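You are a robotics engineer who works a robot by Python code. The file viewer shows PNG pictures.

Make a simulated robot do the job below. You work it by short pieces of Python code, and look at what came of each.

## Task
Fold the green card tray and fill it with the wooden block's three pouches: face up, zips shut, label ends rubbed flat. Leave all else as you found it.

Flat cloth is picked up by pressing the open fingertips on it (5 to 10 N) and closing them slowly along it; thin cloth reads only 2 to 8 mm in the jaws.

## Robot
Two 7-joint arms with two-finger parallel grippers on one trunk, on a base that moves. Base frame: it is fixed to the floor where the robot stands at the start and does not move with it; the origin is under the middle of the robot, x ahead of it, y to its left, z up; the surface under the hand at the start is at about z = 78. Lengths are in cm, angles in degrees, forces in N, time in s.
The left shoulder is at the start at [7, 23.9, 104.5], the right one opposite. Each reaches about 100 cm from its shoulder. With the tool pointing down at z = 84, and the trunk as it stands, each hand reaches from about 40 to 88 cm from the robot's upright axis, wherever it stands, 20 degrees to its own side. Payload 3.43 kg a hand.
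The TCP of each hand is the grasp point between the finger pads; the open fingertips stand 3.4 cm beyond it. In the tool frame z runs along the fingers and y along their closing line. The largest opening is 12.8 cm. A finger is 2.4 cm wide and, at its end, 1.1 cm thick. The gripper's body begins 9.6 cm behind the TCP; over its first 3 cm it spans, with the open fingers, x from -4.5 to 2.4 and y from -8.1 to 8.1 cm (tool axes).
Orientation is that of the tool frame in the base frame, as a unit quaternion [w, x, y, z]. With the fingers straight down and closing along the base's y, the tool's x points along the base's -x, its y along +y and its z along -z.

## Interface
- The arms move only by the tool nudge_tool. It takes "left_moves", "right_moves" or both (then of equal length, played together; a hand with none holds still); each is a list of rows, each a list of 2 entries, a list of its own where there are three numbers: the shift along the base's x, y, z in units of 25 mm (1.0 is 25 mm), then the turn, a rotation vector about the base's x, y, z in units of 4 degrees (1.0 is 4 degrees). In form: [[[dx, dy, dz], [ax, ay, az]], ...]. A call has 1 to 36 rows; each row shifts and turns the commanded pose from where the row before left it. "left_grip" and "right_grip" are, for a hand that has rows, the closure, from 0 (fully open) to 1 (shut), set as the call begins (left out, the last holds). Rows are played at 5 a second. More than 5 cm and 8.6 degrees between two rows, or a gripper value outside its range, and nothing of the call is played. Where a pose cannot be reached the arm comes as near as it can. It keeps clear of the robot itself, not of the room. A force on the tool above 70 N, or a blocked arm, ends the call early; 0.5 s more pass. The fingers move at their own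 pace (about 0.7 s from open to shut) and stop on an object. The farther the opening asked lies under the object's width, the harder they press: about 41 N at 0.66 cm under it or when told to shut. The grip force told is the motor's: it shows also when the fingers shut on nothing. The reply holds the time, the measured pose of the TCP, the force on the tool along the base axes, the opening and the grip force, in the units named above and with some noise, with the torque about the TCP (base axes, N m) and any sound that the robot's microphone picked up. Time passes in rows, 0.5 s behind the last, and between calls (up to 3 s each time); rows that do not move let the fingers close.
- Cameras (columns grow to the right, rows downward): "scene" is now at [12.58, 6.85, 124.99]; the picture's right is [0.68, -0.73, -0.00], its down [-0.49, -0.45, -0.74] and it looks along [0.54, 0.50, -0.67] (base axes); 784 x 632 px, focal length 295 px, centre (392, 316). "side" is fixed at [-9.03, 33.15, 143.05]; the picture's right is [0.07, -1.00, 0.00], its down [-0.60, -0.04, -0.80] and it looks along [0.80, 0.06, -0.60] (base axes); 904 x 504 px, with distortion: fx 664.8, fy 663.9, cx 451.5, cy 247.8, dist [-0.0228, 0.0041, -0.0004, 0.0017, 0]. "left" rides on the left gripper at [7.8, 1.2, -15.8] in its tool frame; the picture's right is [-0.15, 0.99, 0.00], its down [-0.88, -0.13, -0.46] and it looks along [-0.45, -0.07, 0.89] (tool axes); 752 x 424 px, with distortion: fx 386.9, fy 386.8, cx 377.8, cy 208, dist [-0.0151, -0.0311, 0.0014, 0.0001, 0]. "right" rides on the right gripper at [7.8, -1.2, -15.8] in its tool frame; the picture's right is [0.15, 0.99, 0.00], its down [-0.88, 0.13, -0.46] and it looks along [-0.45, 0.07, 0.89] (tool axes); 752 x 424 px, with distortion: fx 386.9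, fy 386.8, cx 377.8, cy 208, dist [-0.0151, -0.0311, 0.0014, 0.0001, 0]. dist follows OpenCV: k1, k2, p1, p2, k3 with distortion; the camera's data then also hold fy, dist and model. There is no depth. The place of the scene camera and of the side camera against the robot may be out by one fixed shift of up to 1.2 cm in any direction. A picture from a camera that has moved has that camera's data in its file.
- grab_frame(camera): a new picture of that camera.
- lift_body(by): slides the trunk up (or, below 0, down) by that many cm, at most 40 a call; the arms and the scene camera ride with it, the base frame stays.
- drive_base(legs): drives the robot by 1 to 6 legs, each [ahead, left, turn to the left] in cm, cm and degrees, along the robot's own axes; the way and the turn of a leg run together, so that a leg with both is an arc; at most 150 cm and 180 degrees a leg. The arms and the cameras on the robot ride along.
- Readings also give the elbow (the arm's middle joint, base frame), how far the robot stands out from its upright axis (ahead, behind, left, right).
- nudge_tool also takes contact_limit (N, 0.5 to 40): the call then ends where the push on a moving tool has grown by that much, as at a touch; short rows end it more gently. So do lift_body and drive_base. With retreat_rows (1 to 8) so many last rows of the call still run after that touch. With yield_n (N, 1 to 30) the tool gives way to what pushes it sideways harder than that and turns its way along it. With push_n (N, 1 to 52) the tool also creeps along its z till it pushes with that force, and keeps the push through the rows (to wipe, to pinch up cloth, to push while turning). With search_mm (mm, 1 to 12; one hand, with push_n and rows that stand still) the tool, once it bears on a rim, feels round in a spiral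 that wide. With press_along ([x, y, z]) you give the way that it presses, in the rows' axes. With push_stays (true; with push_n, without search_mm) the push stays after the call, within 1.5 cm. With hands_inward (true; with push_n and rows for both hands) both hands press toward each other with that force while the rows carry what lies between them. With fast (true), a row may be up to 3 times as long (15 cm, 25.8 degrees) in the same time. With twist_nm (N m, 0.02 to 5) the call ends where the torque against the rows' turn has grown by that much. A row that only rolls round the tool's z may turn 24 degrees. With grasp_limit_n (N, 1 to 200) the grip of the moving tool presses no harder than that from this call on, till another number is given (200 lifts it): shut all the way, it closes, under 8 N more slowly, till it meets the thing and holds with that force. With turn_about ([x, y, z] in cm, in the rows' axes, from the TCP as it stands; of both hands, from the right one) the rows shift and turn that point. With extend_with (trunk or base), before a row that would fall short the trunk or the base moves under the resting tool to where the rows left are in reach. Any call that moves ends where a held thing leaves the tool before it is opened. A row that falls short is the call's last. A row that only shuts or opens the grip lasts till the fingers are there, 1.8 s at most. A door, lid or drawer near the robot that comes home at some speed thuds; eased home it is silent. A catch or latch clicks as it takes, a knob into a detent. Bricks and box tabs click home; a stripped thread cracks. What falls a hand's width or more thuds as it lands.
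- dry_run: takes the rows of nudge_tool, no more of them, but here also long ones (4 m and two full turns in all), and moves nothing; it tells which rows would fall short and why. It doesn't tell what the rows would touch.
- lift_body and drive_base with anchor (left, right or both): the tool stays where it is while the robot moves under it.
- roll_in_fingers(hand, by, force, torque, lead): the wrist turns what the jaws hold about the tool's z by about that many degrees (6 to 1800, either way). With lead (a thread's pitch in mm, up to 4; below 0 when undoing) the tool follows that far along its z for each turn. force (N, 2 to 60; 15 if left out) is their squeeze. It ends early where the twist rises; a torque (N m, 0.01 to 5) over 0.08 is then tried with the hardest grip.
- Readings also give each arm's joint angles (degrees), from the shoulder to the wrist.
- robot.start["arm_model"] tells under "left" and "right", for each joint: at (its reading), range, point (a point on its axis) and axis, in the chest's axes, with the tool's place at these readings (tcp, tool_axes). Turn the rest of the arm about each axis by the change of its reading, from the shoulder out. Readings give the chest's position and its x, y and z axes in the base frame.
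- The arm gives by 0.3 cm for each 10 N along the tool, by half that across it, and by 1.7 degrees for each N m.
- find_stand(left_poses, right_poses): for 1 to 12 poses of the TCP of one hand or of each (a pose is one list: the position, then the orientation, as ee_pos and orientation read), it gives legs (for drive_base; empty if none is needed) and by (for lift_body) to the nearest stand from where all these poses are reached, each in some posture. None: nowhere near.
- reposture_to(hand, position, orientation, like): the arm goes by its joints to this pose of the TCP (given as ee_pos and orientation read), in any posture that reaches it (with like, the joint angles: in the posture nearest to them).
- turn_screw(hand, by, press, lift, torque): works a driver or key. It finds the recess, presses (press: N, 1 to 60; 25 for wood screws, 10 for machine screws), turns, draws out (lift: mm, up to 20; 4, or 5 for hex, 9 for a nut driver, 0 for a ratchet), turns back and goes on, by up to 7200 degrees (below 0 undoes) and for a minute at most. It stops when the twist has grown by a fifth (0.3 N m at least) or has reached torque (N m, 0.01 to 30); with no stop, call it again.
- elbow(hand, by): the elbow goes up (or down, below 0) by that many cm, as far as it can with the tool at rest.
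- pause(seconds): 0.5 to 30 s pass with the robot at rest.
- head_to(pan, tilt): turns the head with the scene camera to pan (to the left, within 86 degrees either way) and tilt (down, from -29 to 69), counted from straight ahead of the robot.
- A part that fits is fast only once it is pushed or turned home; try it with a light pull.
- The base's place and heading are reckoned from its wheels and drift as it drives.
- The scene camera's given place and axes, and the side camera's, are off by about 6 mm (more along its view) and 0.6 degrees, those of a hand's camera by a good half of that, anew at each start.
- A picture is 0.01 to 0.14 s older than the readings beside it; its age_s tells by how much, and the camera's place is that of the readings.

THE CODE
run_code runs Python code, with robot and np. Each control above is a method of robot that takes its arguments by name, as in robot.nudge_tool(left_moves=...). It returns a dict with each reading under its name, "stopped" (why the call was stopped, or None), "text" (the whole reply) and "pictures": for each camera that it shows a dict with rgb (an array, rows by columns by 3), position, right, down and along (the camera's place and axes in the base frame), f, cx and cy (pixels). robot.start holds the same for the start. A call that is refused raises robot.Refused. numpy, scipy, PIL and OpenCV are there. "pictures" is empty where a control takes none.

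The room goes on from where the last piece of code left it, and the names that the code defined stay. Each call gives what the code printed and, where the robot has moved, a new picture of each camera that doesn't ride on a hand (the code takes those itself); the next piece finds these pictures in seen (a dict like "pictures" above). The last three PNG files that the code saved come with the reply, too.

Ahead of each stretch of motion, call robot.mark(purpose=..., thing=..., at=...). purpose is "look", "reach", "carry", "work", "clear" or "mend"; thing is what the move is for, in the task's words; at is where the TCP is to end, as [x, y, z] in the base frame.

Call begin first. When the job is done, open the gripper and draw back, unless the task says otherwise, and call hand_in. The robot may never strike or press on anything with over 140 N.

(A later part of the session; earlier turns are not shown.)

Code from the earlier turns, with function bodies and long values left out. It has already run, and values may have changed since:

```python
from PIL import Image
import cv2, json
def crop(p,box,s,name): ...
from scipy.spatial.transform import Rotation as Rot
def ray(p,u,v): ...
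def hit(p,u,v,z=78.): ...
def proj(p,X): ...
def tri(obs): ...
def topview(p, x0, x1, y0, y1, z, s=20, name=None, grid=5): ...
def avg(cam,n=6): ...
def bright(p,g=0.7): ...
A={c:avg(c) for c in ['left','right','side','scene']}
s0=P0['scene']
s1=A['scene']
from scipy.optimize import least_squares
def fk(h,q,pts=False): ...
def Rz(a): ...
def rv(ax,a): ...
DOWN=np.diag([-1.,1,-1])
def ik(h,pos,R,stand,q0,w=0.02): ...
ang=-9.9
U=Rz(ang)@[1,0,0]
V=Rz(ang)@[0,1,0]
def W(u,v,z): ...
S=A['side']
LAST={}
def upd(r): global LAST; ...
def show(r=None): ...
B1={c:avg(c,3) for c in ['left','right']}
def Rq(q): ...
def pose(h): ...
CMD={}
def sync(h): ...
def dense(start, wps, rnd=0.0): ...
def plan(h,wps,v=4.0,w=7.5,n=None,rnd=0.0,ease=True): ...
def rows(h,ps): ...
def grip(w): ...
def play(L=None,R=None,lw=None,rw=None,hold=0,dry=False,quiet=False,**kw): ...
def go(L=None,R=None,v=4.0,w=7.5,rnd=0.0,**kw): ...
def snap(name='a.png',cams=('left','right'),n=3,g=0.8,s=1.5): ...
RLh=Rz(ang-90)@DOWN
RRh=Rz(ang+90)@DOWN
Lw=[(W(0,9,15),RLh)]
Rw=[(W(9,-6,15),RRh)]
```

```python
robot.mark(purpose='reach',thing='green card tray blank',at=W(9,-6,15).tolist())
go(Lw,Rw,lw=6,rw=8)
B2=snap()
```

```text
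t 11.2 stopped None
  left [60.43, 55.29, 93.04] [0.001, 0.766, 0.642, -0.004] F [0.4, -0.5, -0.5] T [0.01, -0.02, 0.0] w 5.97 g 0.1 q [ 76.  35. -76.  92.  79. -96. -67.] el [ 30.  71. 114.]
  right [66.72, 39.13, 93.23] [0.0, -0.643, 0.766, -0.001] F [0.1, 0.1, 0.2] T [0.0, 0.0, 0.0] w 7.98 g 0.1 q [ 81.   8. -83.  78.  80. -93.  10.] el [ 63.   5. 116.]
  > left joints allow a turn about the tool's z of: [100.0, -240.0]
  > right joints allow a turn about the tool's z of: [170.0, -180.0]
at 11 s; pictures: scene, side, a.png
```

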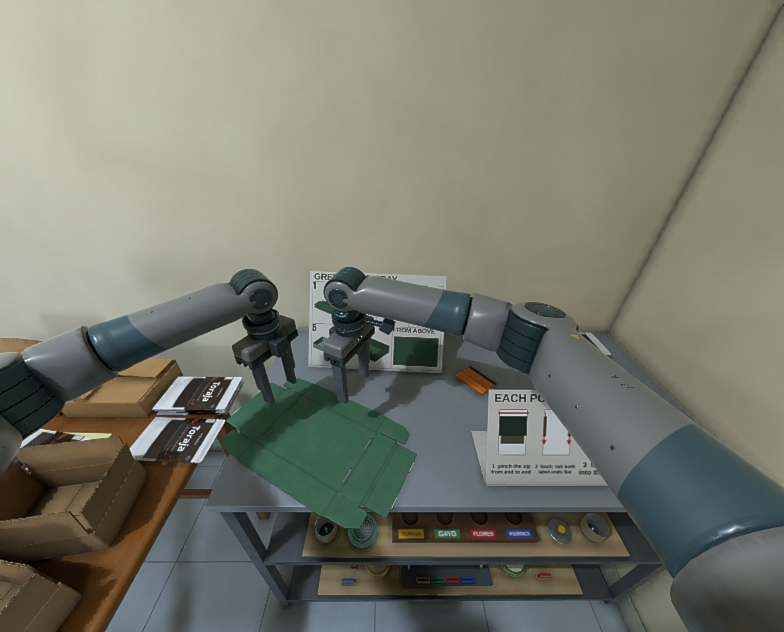

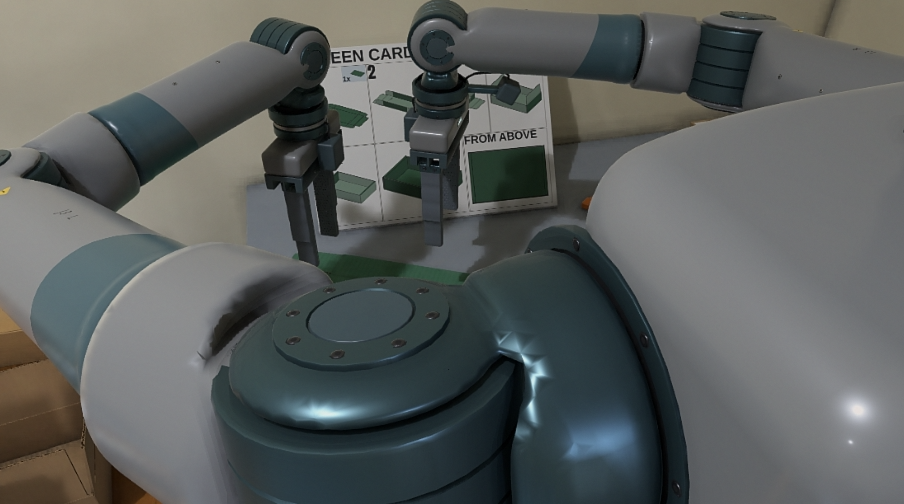

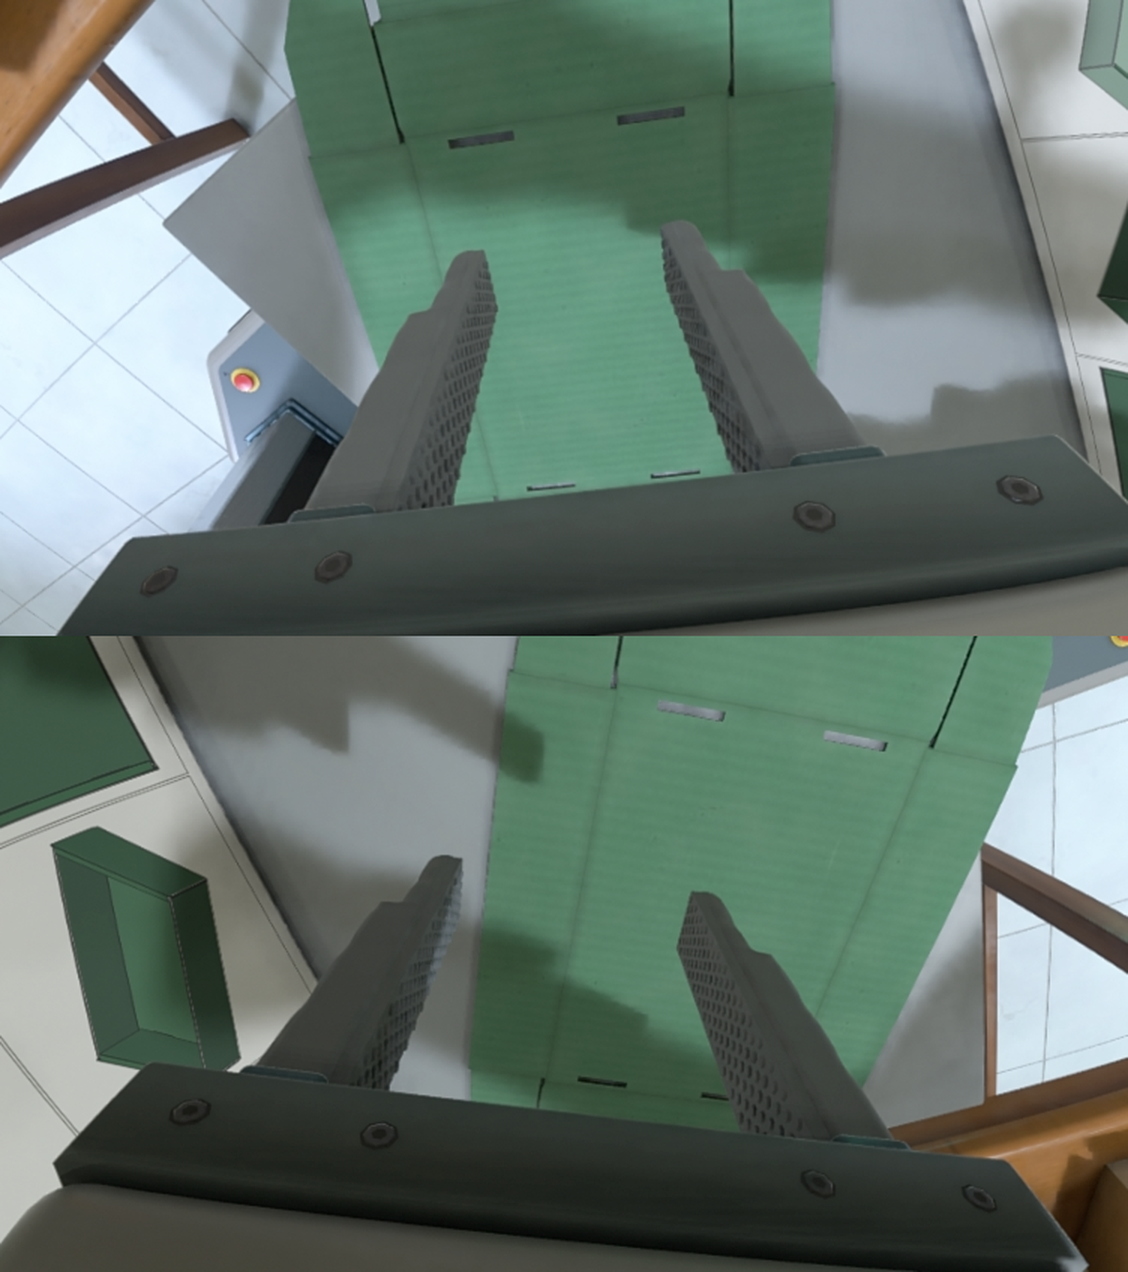

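```python
def planeview(p,O,eu,ev,u0,u1,v0,v1,s=30,name=None,grid=2,g=0.8):
    # image up=+u, left=+v
    H=int((u1-u0)*s);Wd=int((v1-v0)*s)
    us=u1-(np.arange(H)+.5)/s; vs=v1-(np.arange(Wd)+.5)/s
    a,b=np.meshgrid(us,vs,indexing='ij')
    pts=(np.array(O)+a[...,None]*eu+b[...,None]*ev).reshape(-1,3)-np.array(p['position'])
    c=np.stack([pts@p['right'],pts@p['down'],pts@p['along']],1); ok=c[:,2]>1
    x=c[:,0]/np.maximum(c[:,2],1e-3);y=c[:,1]/np.maximum(c[:,2],1e-3); r2=x*x+y*y
    if 'dist' in p:
        k1,k2,p1,p2,k3=p['dist']; ok&=r2<1.6; f=1+k1*r2+k2*r2*r2
        x,y=x*f+2*p1*x*y+p2*(r2+2*x*x),y*f+p1*(r2+2*y*y)+2*p2*x*y
    u=np.where(ok,x*p['f']+p['cx'],-10).reshape(H,Wd).astype(np.float32);v=np.where(ok,y*p.get('fy',p['f'])+p['cy'],-10).reshape(H,Wd).astype(np.float32)
    im=cv2.remap(bright(p,g)['rgb'],u,v,cv2.INTER_CUBIC)
    if grid:
        for gx in np.arange(np.ceil(u0/grid)*grid,u1,grid):
            for gy in np.arange(np.ceil(v0/grid)*grid,v1,grid):
                cv2.drawMarker(im,(int((v1-gy)*s),int((u1-gx)*s)),(255,255,0),cv2.MARKER_CROSS,5,1)
            cv2.putText(im,'%g'%gx,(2,int((u1-gx)*s)+4),0,0.5,(255,40,40),1)
        for gy in np.arange(np.ceil(v0/grid)*grid,v1,grid):
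            cv2.putText(im,'%g'%gy,(int((v1-gy)*s)-8,14),0,0.5,(255,40,40),1)
    if name: Image.fromarray(im).save(name)
    return im
planeview(B2['left'],W(0,0,.2),U,V,-15,15,-16,20,40,'a.png')
planeview(B2['right'],W(0,0,.2),U,V,-15,15,-18,18,40,'b.png')
planeview(B1['left'],W(0,0,.2),U,V,-15,15,-25,25,30,'c.png');
```

```text
at 11 s; pictures: a.png, b.png, c.png
```

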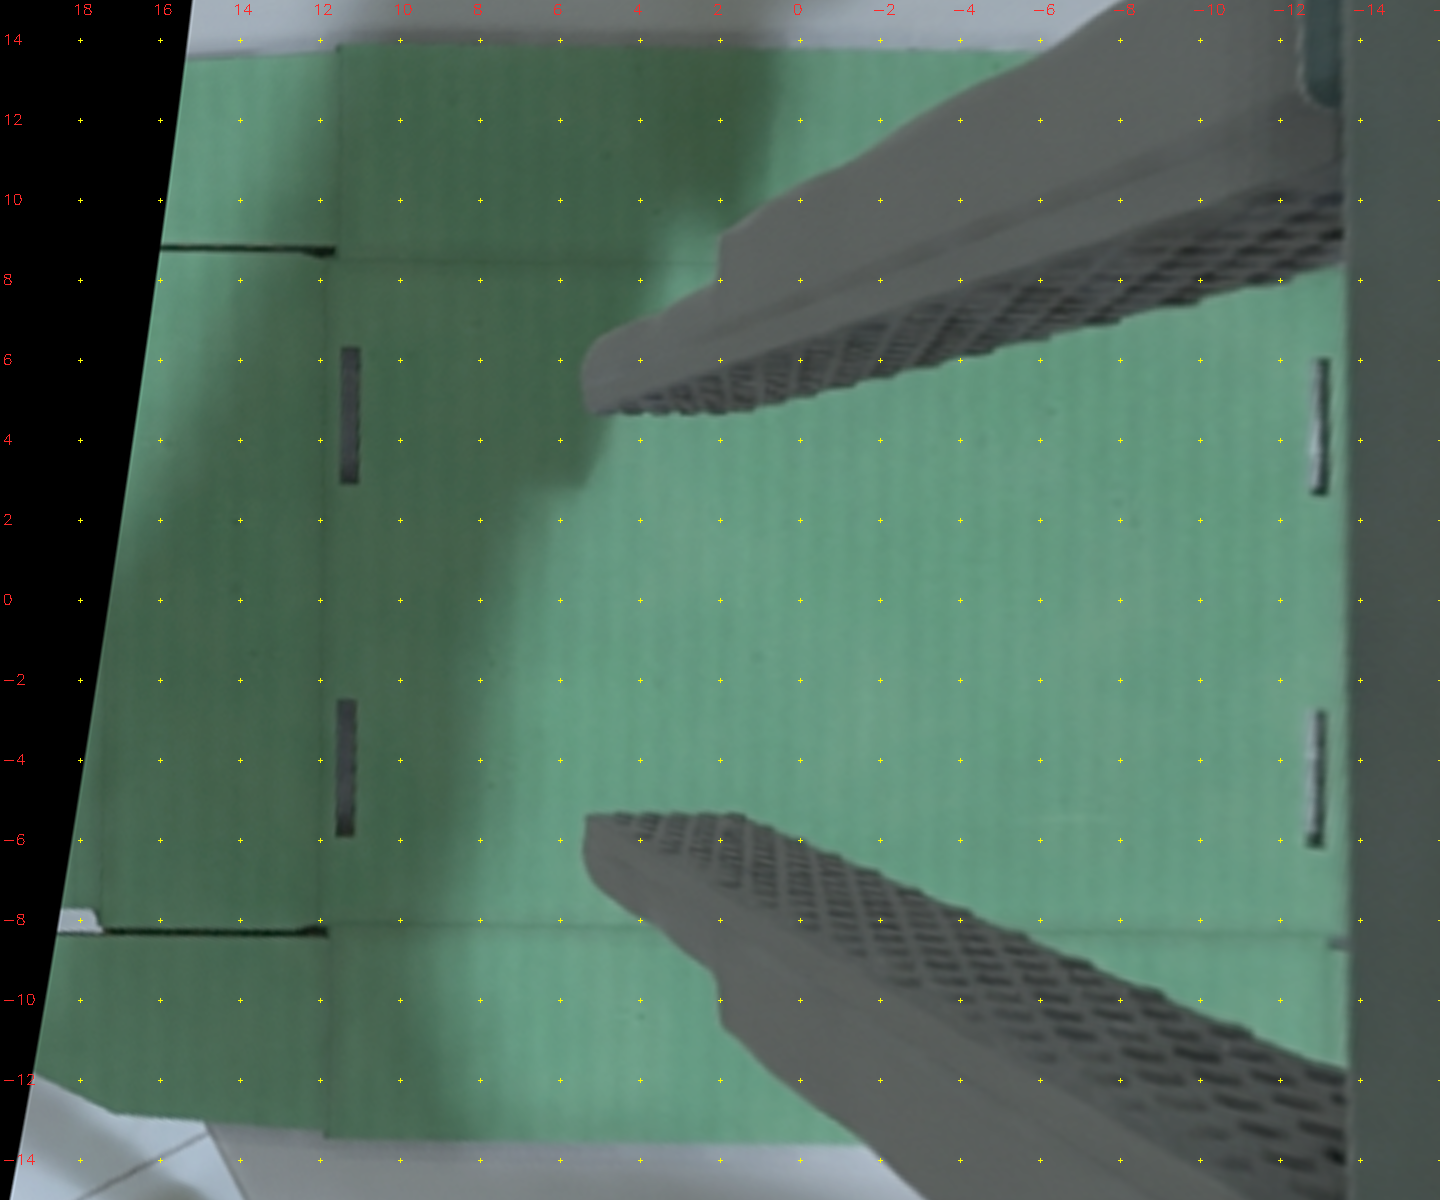

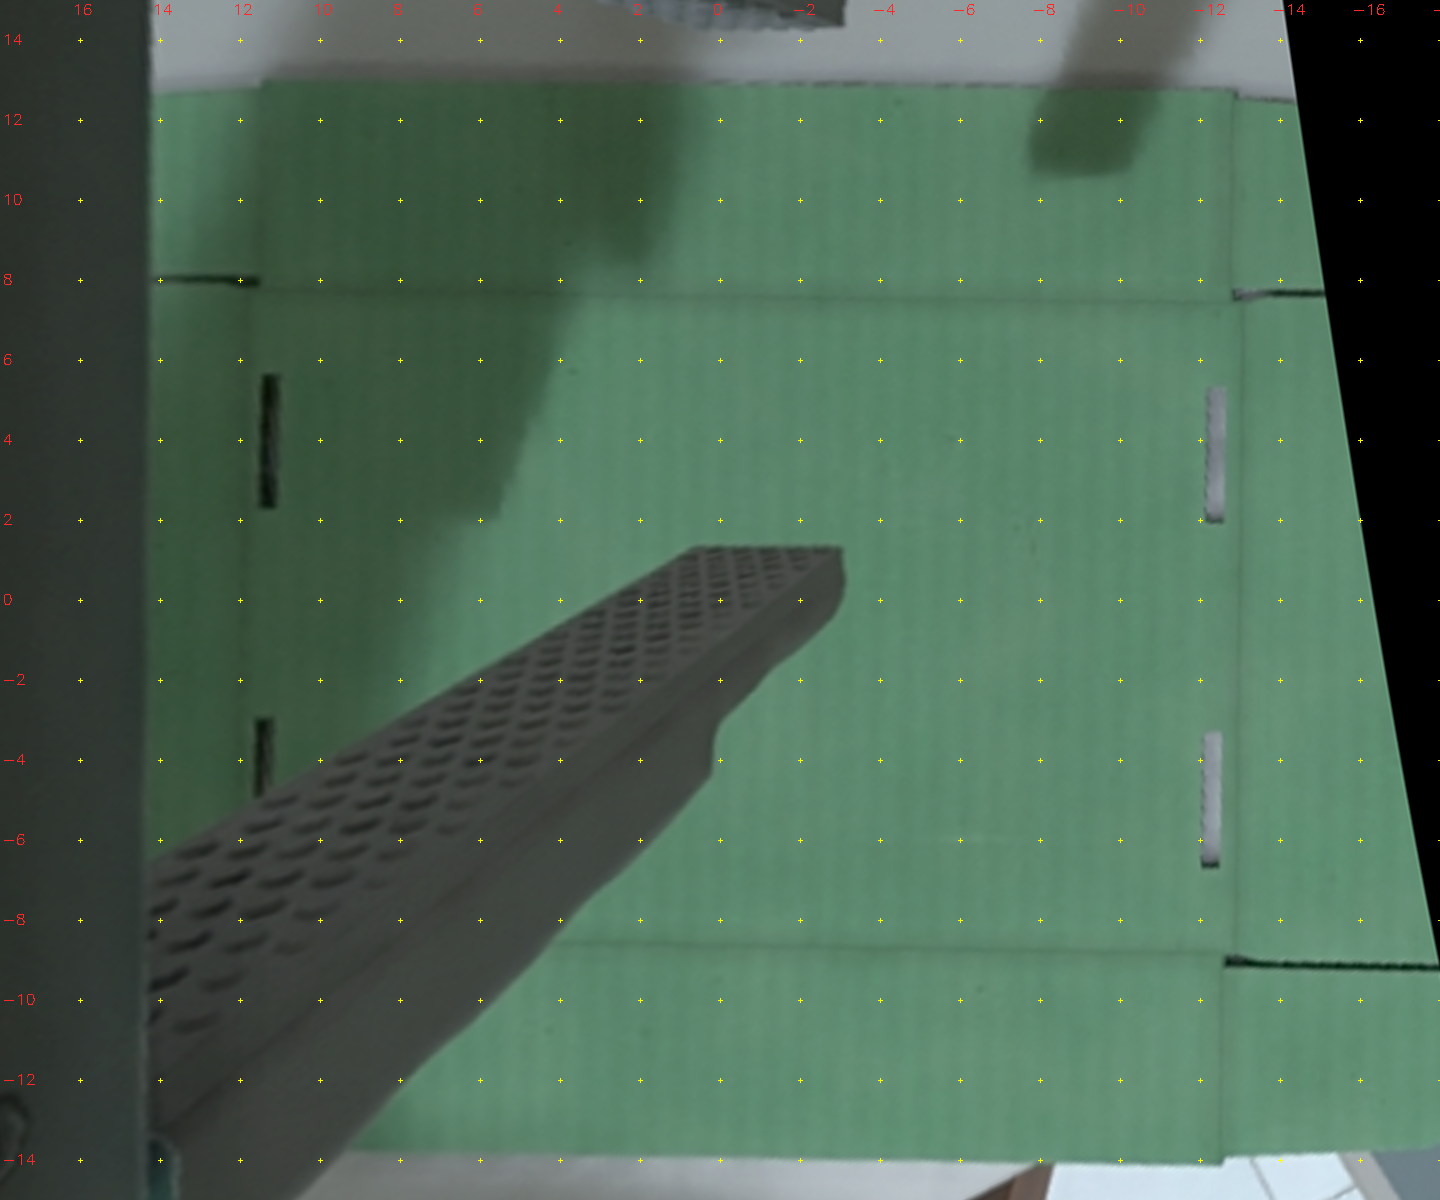

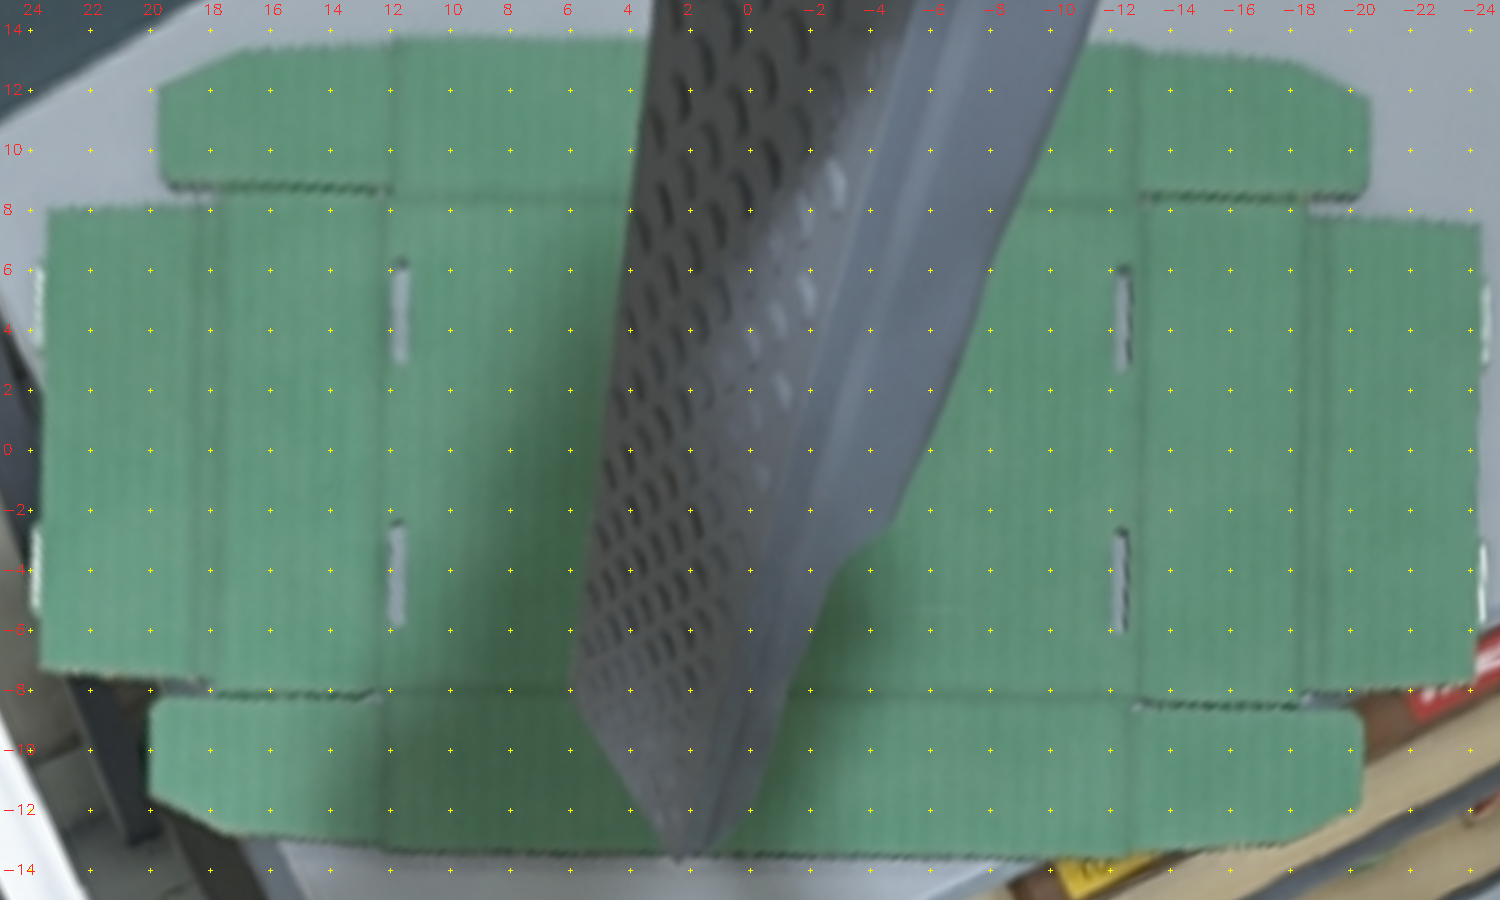

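```python
def toolpts(h,pts,r=None):
    r=r or LAST; p=np.array(r[h+'_ee_pos']);R=Rq(r[h+'_orientation']); return p+np.array(pts)@R.T
ims=[]
for h in ('left','right'):
    w=LAST[h+'_gripper_width']/2
    pts=[[sx*1.2,sy*w,3.4] for sy in (-1,1) for sx in (1,-1)]
    uv=proj(B2[h],toolpts(h,pts)); print(h,uv)
    box=(270,130,510,230); s=6
    im=np.array(Image.fromarray(bright(B2[h],.7)['rgb']).crop(box).resize((240*s,100*s),Image.LANCZOS))
    for u,v in uv: cv2.circle(im,(int((u+.5-box[0])*s),int((v+.5-box[1])*s)),3,(255,0,0),-1)
    ims.append(im)
Image.fromarray(np.vstack(ims)).save('a.png')
planeview(B1['right'],W(0,0,.2),U,V,-15,15,-22,22,34,'b.png');
```

```text
left [[318.64 161.77]
 [327.78 201.87]
 [430.79 146.07]
 [434.46 187.68]]
right [[304.73 142.73]
 [301.95 185.14]
 [456.53 164.1 ]
 [446.26 204.38]]
at 11 s; pictures: a.png, b.png
```

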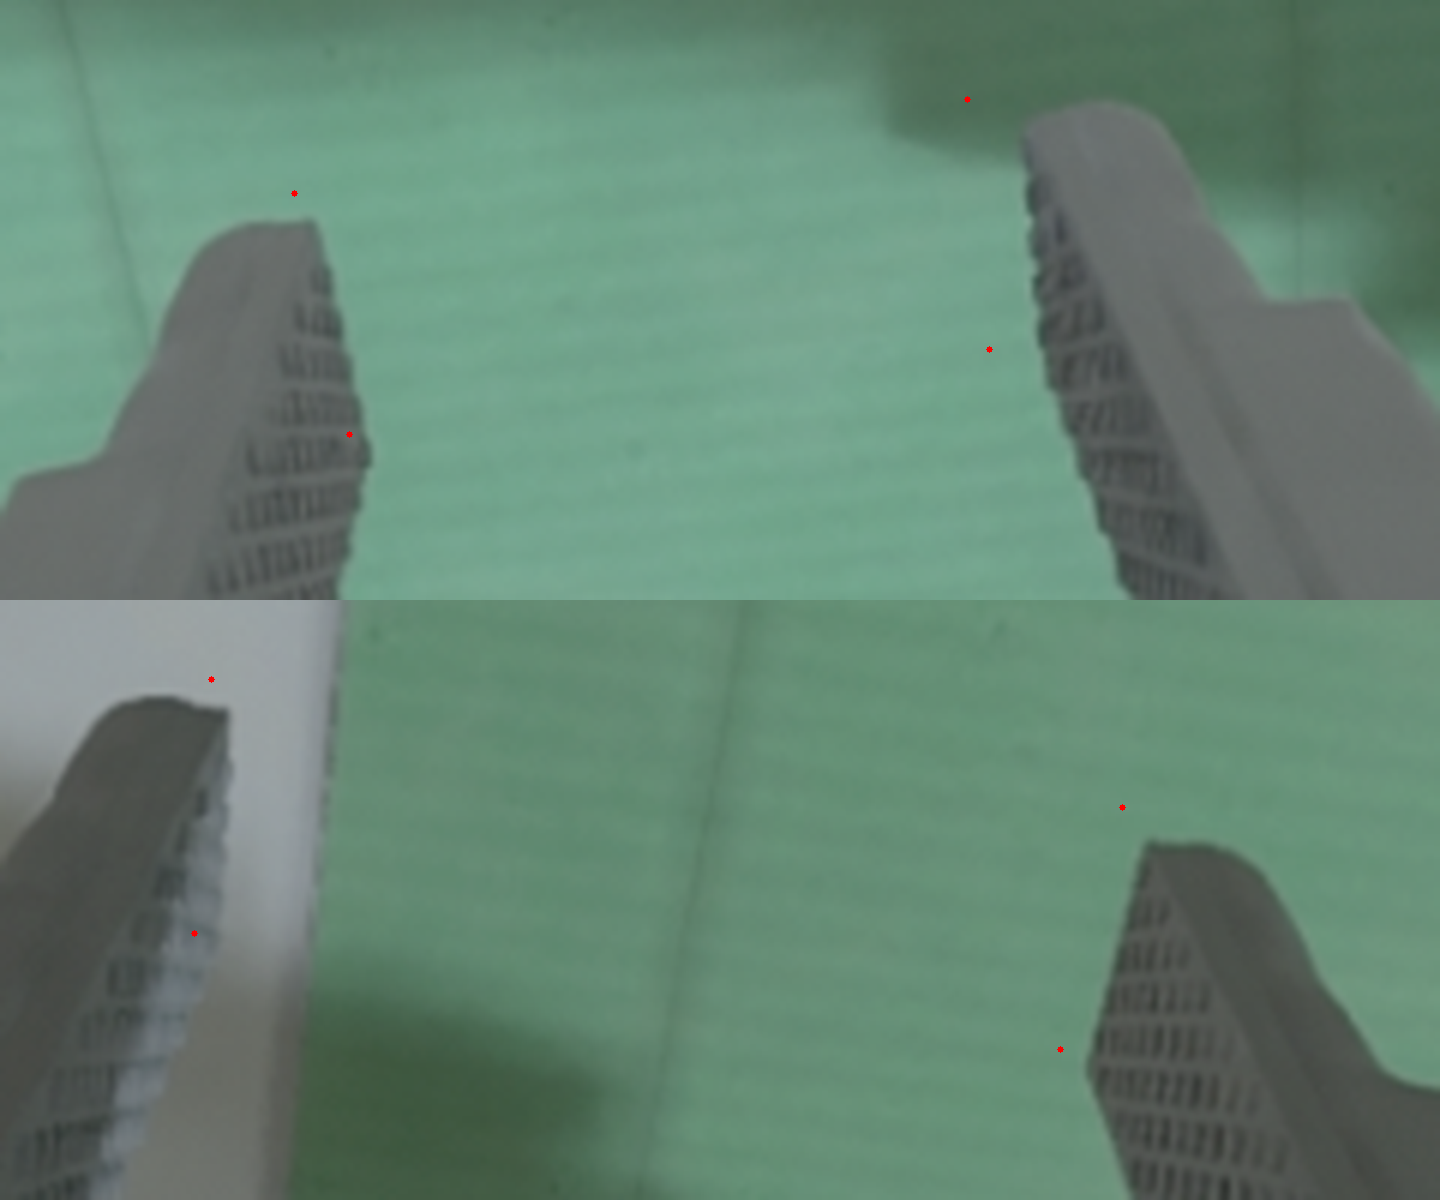

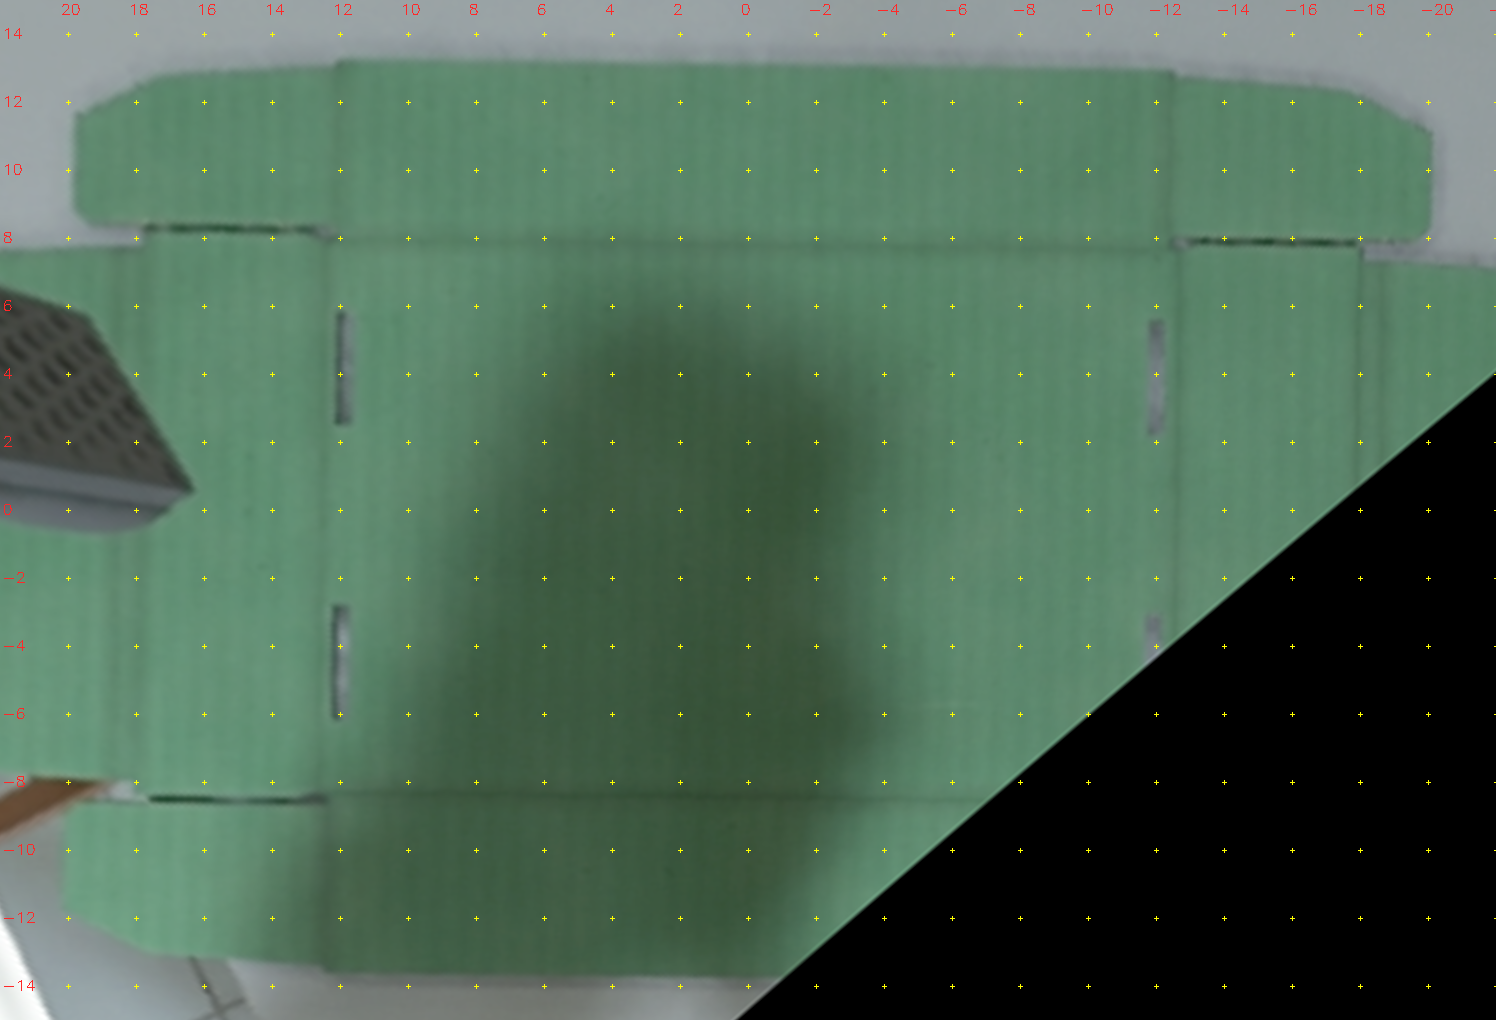

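```python
CAL={'left':np.zeros(6),'right':np.zeros(6)}
def fix(p,c):
    q=dict(p); M=np.stack([p['right'],p['down'],p['along']],1)
    M=Rot.from_matrix(M).as_matrix()
    q['position']=np.array(p['position'])+M@c[:3]; M2=M@Rot.from_rotvec(np.radians(c[3:])).as_matrix()
    q['right'],q['down'],q['along']=M2.T; return q
obs=[]
def add(p,h,ep,d):
    for k,(u,v) in d.items(): obs.append((p,h,ep,k,proj(p,W(u,v,.2))[0]))
add(B2['left'],'left',1,{'sFL':(4.6,11.25),'sNL':(-4.2,11.35),'sFR':(4.35,-13.0),'sNR':(-4.48,-12.9),'wFL':(13.9,11.55),'wNL':(-13.42,11.9)})
add(B2['right'],'right',1,{'sFL':(3.95,11.27),'sFR':(3.63,-12.38),'sNR':(-4.99,-12.27),'wFL':(12.98,11.45),'wFR':(12.75,-12.92),'wNR':(-14.1,-12.57)})
add(B1['left'],'left',1,{'sFL':(4.63,11.63),'sNL':(-4.15,11.75),'sFR':(4.38,-12.45),'sNR':(-4.35,-12.33)})
add(B1['right'],'right',1,{'sFL':(4.18,11.9),'sNL':(-4.47,11.98),'sFR':(3.92,-12.0),'wFL':(13.25,12.05),'wFR':(12.95,-12.55),'wNL':(-13.58,12.45)})
for p,h,d in [(A['left'],'left',{'sFR':(61.4,34.45),'sNR':(52.8,36.05)}),(A['right'],'right',{'sFR':(61.15,34.53),'sNR':(52.67,36.12),'wFR':(70.05,32.35)})]:
    for k,(x,y) in d.items(): obs.append((p,h,0,k,proj(p,[x,y,78.2])[0]))
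fobs=[]
r0=robot.start
for h,p,r,w,lst in [('left',B2['left'],LAST,5.97,[(1,-1,322.3,166.0),(-1,-1,331.7,205.3),(1,1,440.0,151.2)]),('right',B2['right'],LAST,7.98,[(1,-1,307.7,147.7),(1,1,460.8,169.7),(-1,1,450.7,208.2)]),
      ('left',A['left'],r0,12.79,[(1,-1,258.2,175.2),(1,1,508.7,139.7),(-1,1,508.7,180.7)]),('right',A['right'],r0,12.8,[(1,-1,261.7,142.2),(1,1,504.7,175.7),(-1,1,492.7,213.7)])]:
    for sx,sy,u,v in lst: fobs.append((h,p,dict(r),w,sx,sy,np.array([u,v])))
def res(x):
    cal={'left':x[:6],'right':x[6:12]}; cu,cv_,a,z,su,sv,wu,wv,dx,dy,da,hw,tz,gp=x[12:]
    out=[]
    for p,h,ep,k,uv in obs:
        l=np.array([(su if k[0]=='s' else wu)*(1 if k[1]=='F' else -1),(sv if k[0]=='s' else wv)*(1 if k[2]=='L' else -1),0])
        l=Rz(a+(da if ep==0 else 0))@l+[cu,cv_,0]+(np.array([dx,dy,0]) if ep==0 else 0)
        out+=list((proj(fix(p,cal[h]),W(l[0],l[1],z))[0]-uv)/1.0)
    for h,p,r,w,sx,sy,uv in fobs:
        out+=list((proj(fix(p,cal[h]),toolpts(h,[[sx*hw,sy*(w/2+gp),tz]],r))[0]-uv)/1.0)
    out+=list(x[:3]/.3)+list(x[3:6]/.35)+list(x[6:9]/.3)+list(x[9:12]/.35)+[dx/.5,dy/.5,da/.5,(hw-1.2)/.1,(tz-3.4)/.1,gp/.1,(z-.2)/.5]
    return np.array(out)
x0=np.r_[np.zeros(12),0,0,0,.2,4.3,11.9,13.4,12.2,0,0,0,1.2,3.4,0]
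s=least_squares(res,x0); print(s.x[:6],s.x[6:12]); print(dict(zip('cu cv a z su sv wu wv dx dy da hw tz gp'.split(),s.x[12:].round(2)))); print(s.fun.round(1))
```

```text
[-0.46 -0.13  0.65  0.22  0.11  0.16] [ 0.01 -0.17 -0.19  0.14 -0.48 -0.15]
{'cu': np.float64(-0.27), 'cv': np.float64(-0.6), 'a': np.float64(-0.77), 'z': np.float64(-0.06), 'su': np.float64(4.34), 'sv': np.float64(11.95), 'wu': np.float64(13.49), 'wv': np.float64(12.37), 'dx': np.float64(0.16), 'dy': np.float64(0.52), 'da': np.float64(-0.01), 'hw': np.float64(1.13), 'tz': np.float64(3.33), 'gp': np.float64(0.06)}
[ 0.6  0.1  0.8  0.1  0.2  0.2  0.4  0.4  0.1 -0.2 -0.   0.3  0.1  0.5 -0.3  0.2 -0.3  0.2 -0.3  1.   0.5  0.5  0.4  0.2  0.2  0.1  0.1 -0.  -0.3
 -0.2 -0.3 -0.6 -0.4 -0.7 -0.3 -0.5  0.3 -0.6  0.1  0.2  0.2 -0.3  0.2 -0.2  0.3  0.   0.4 -0.6 -0.6  0.  -0.4 -0.2  0.1  0.   1.3  0.4  0.7  0.1
  2.1 -1.6 -0.4  1.2 -0.5  0.9 -0.2 -0.  -2.   0.1 -1.9  0.3 -1.9  0.7 -0.1 -1.5  0.7 -0.1  0.9 -1.  -1.5 -0.4  2.2  0.6  0.3  0.5  0.  -0.6 -0.6
  0.4 -1.4 -0.4  0.3  1.  -0.  -0.7 -0.7  0.6 -0.5]
at 11 s; pictures: none, as the robot has not moved
```

```python
CAL={'left':s.x[:6].copy(),'right':s.x[6:12].copy()}
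C=W(-0.27,-0.6,0); ang=ang-0.77; U=Rz(ang)@[1,0,0];V=Rz(ang)@[0,1,0]
RLh=Rz(ang-90)@DOWN; RRh=Rz(ang+90)@DOWN
def loc(X): d=np.array(X)-C; return np.array([d@U,d@V,d[2]])
def fp(X,R,sy,w,tz=3.4): return (np.array(X)-R@np.array([0,sy*w/2,tz]),R)
def tip(h,sy,w=None):
    p,R=pose(h); w=LAST[h+'_gripper_width'] if w is None else w
    return p+R@np.array([0,sy*w/2,3.4])
def snap(name='a.png',cams=('left','right'),n=3,g=0.8,s=1.5):
    o={c:(fix(avg(c,n),CAL[c]) if c in CAL else avg(c,n)) for c in cams}
    if name:
        im=np.vstack([bright(o[c],g)['rgb'] for c in cams]); Image.fromarray(im).resize((int(im.shape[1]*s),int(im.shape[0]*s)),Image.LANCZOS).save(name)
    return o
Rf=rv(V,2)@RRh
robot.mark(purpose='reach',thing='green card tray blank',at=W(0,8.5,3.4).tolist())
go([(W(0,8.5,4.2),RLh)],[fp(W(14.4,-5.5,0.9),Rf,-1,8)],v=3)
robot.mark(purpose='work',thing='green card tray: hold its base down',at=W(0,8.5,3.4).tolist())
play(L=[CMD['left']]*3,push_n=20,push_stays=True)
print(loc(tip('left',1)),loc(tip('left',-1)),loc(tip('right',-1)),loc(tip('right',1)))
B3=snap()
```

```text
t 12.7 stopped None
  left [60.29, 54.34, 82.2] [0.002, 0.771, 0.637, -0.003] F [0.4, 0.3, -0.6] T [-0.01, 0.01, -0.01] w 5.97 g 0.1 q [ 69.  34. -81.  88.  72. -86. -69.] el [ 30.  69. 109.]
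  right [67.96, 38.59, 82.56] [-0.011, -0.64, 0.768, 0.015] F [0.1, 0.5, 0.0] T [-0.01, 0.0, 0.0] w 7.98 g 0.0 q [ 73.   8. -86.  70.  76. -85.   5.] el [ 62.   5. 110.]
  > left joints allow a turn about the tool's z of: [100.0, -260.0]
  > right joints allow a turn about the tool's z of: [170.0, -170.0]
t 13.5 stopped None
  left [60.3, 54.33, 81.69] [0.002, 0.771, 0.636, 0.0] F [-4.5, -1.1, 20.4] T [0.06, 0.21, -0.04] w 5.97 g 0.2 q [ 68.  33. -81.  87.  72. -86. -70.] el [ 30.  69. 109.]
  right [67.8, 38.42, 82.67] [-0.01, -0.64, 0.768, 0.015] F [0.8, 0.3, 1.3] T [0.01, 0.0, -0.01] w 7.98 g 0.0 q [ 73.   8. -86.  70.  76. -85.   5.] el [ 62.   5. 110.]
  > left joints allow a turn about the tool's z of: [100.0, -260.0]
[3.11 8.2  0.3 ] [-2.86  8.23  0.28] [14.3  -5.99  1.13] [ 6.32 -6.03  1.42]
at 14 s; pictures: scene, side, a.png
```

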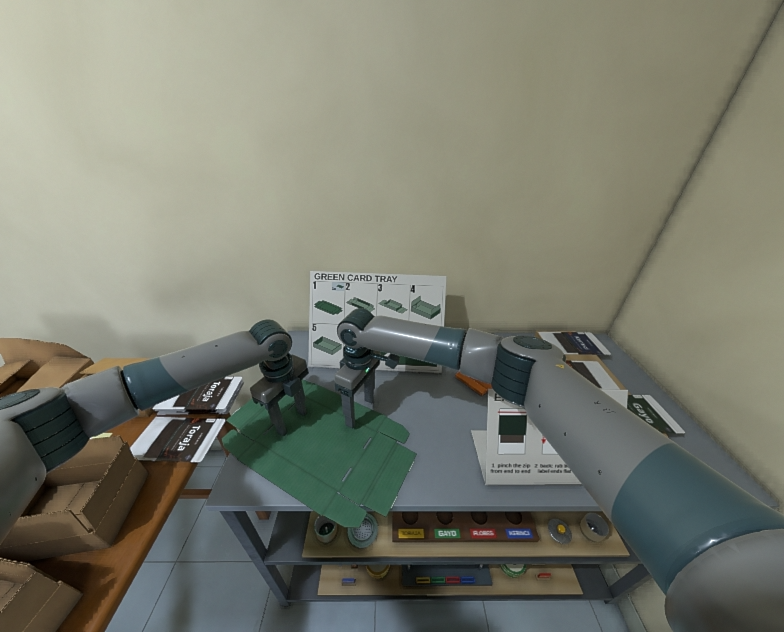

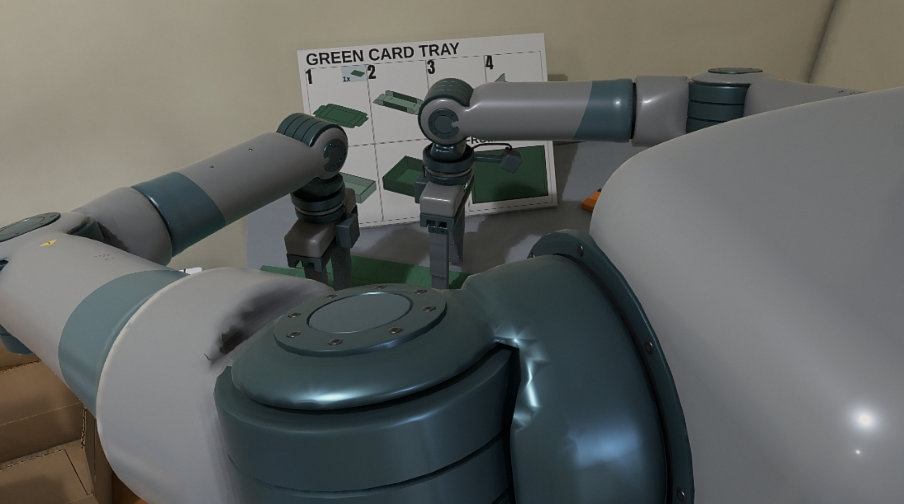

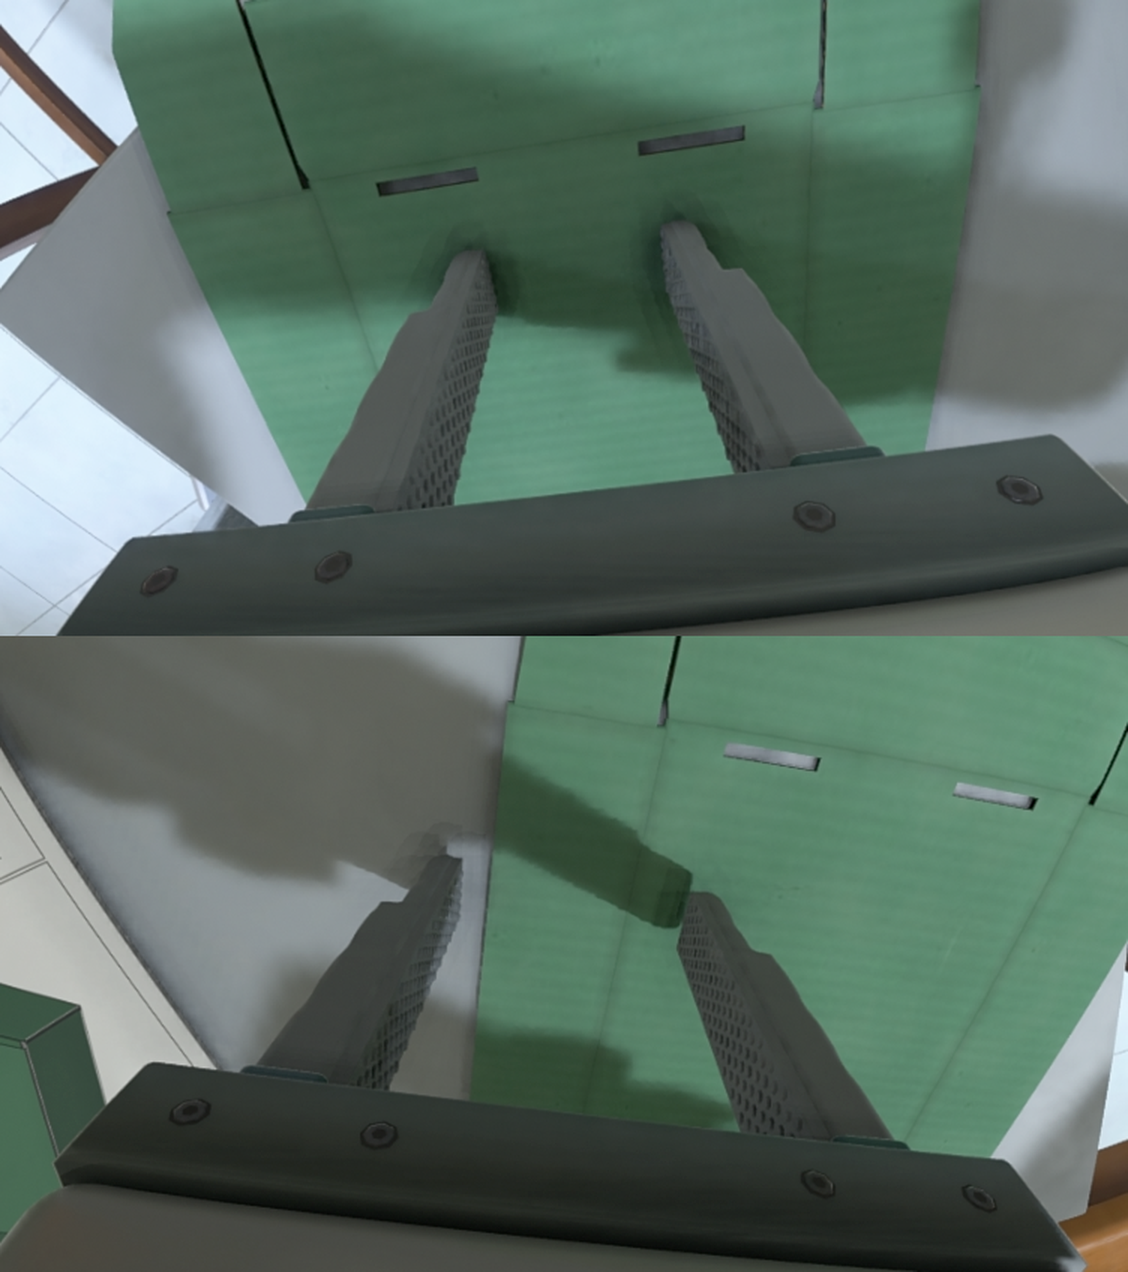

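```python
planeview(B3['left'],W(0,0,.3),U,V,-15,15,-4,18,45,'a.png',grid=1)
planeview(B3['right'],W(0,0,.3),U,V,-12,17,-17,5,45,'b.png',grid=1)
crop(bright(seen['scene']),(500,310,720,460),6,'c.png')
```

```text
at 14 s; pictures: a.png, b.png, c.png
```

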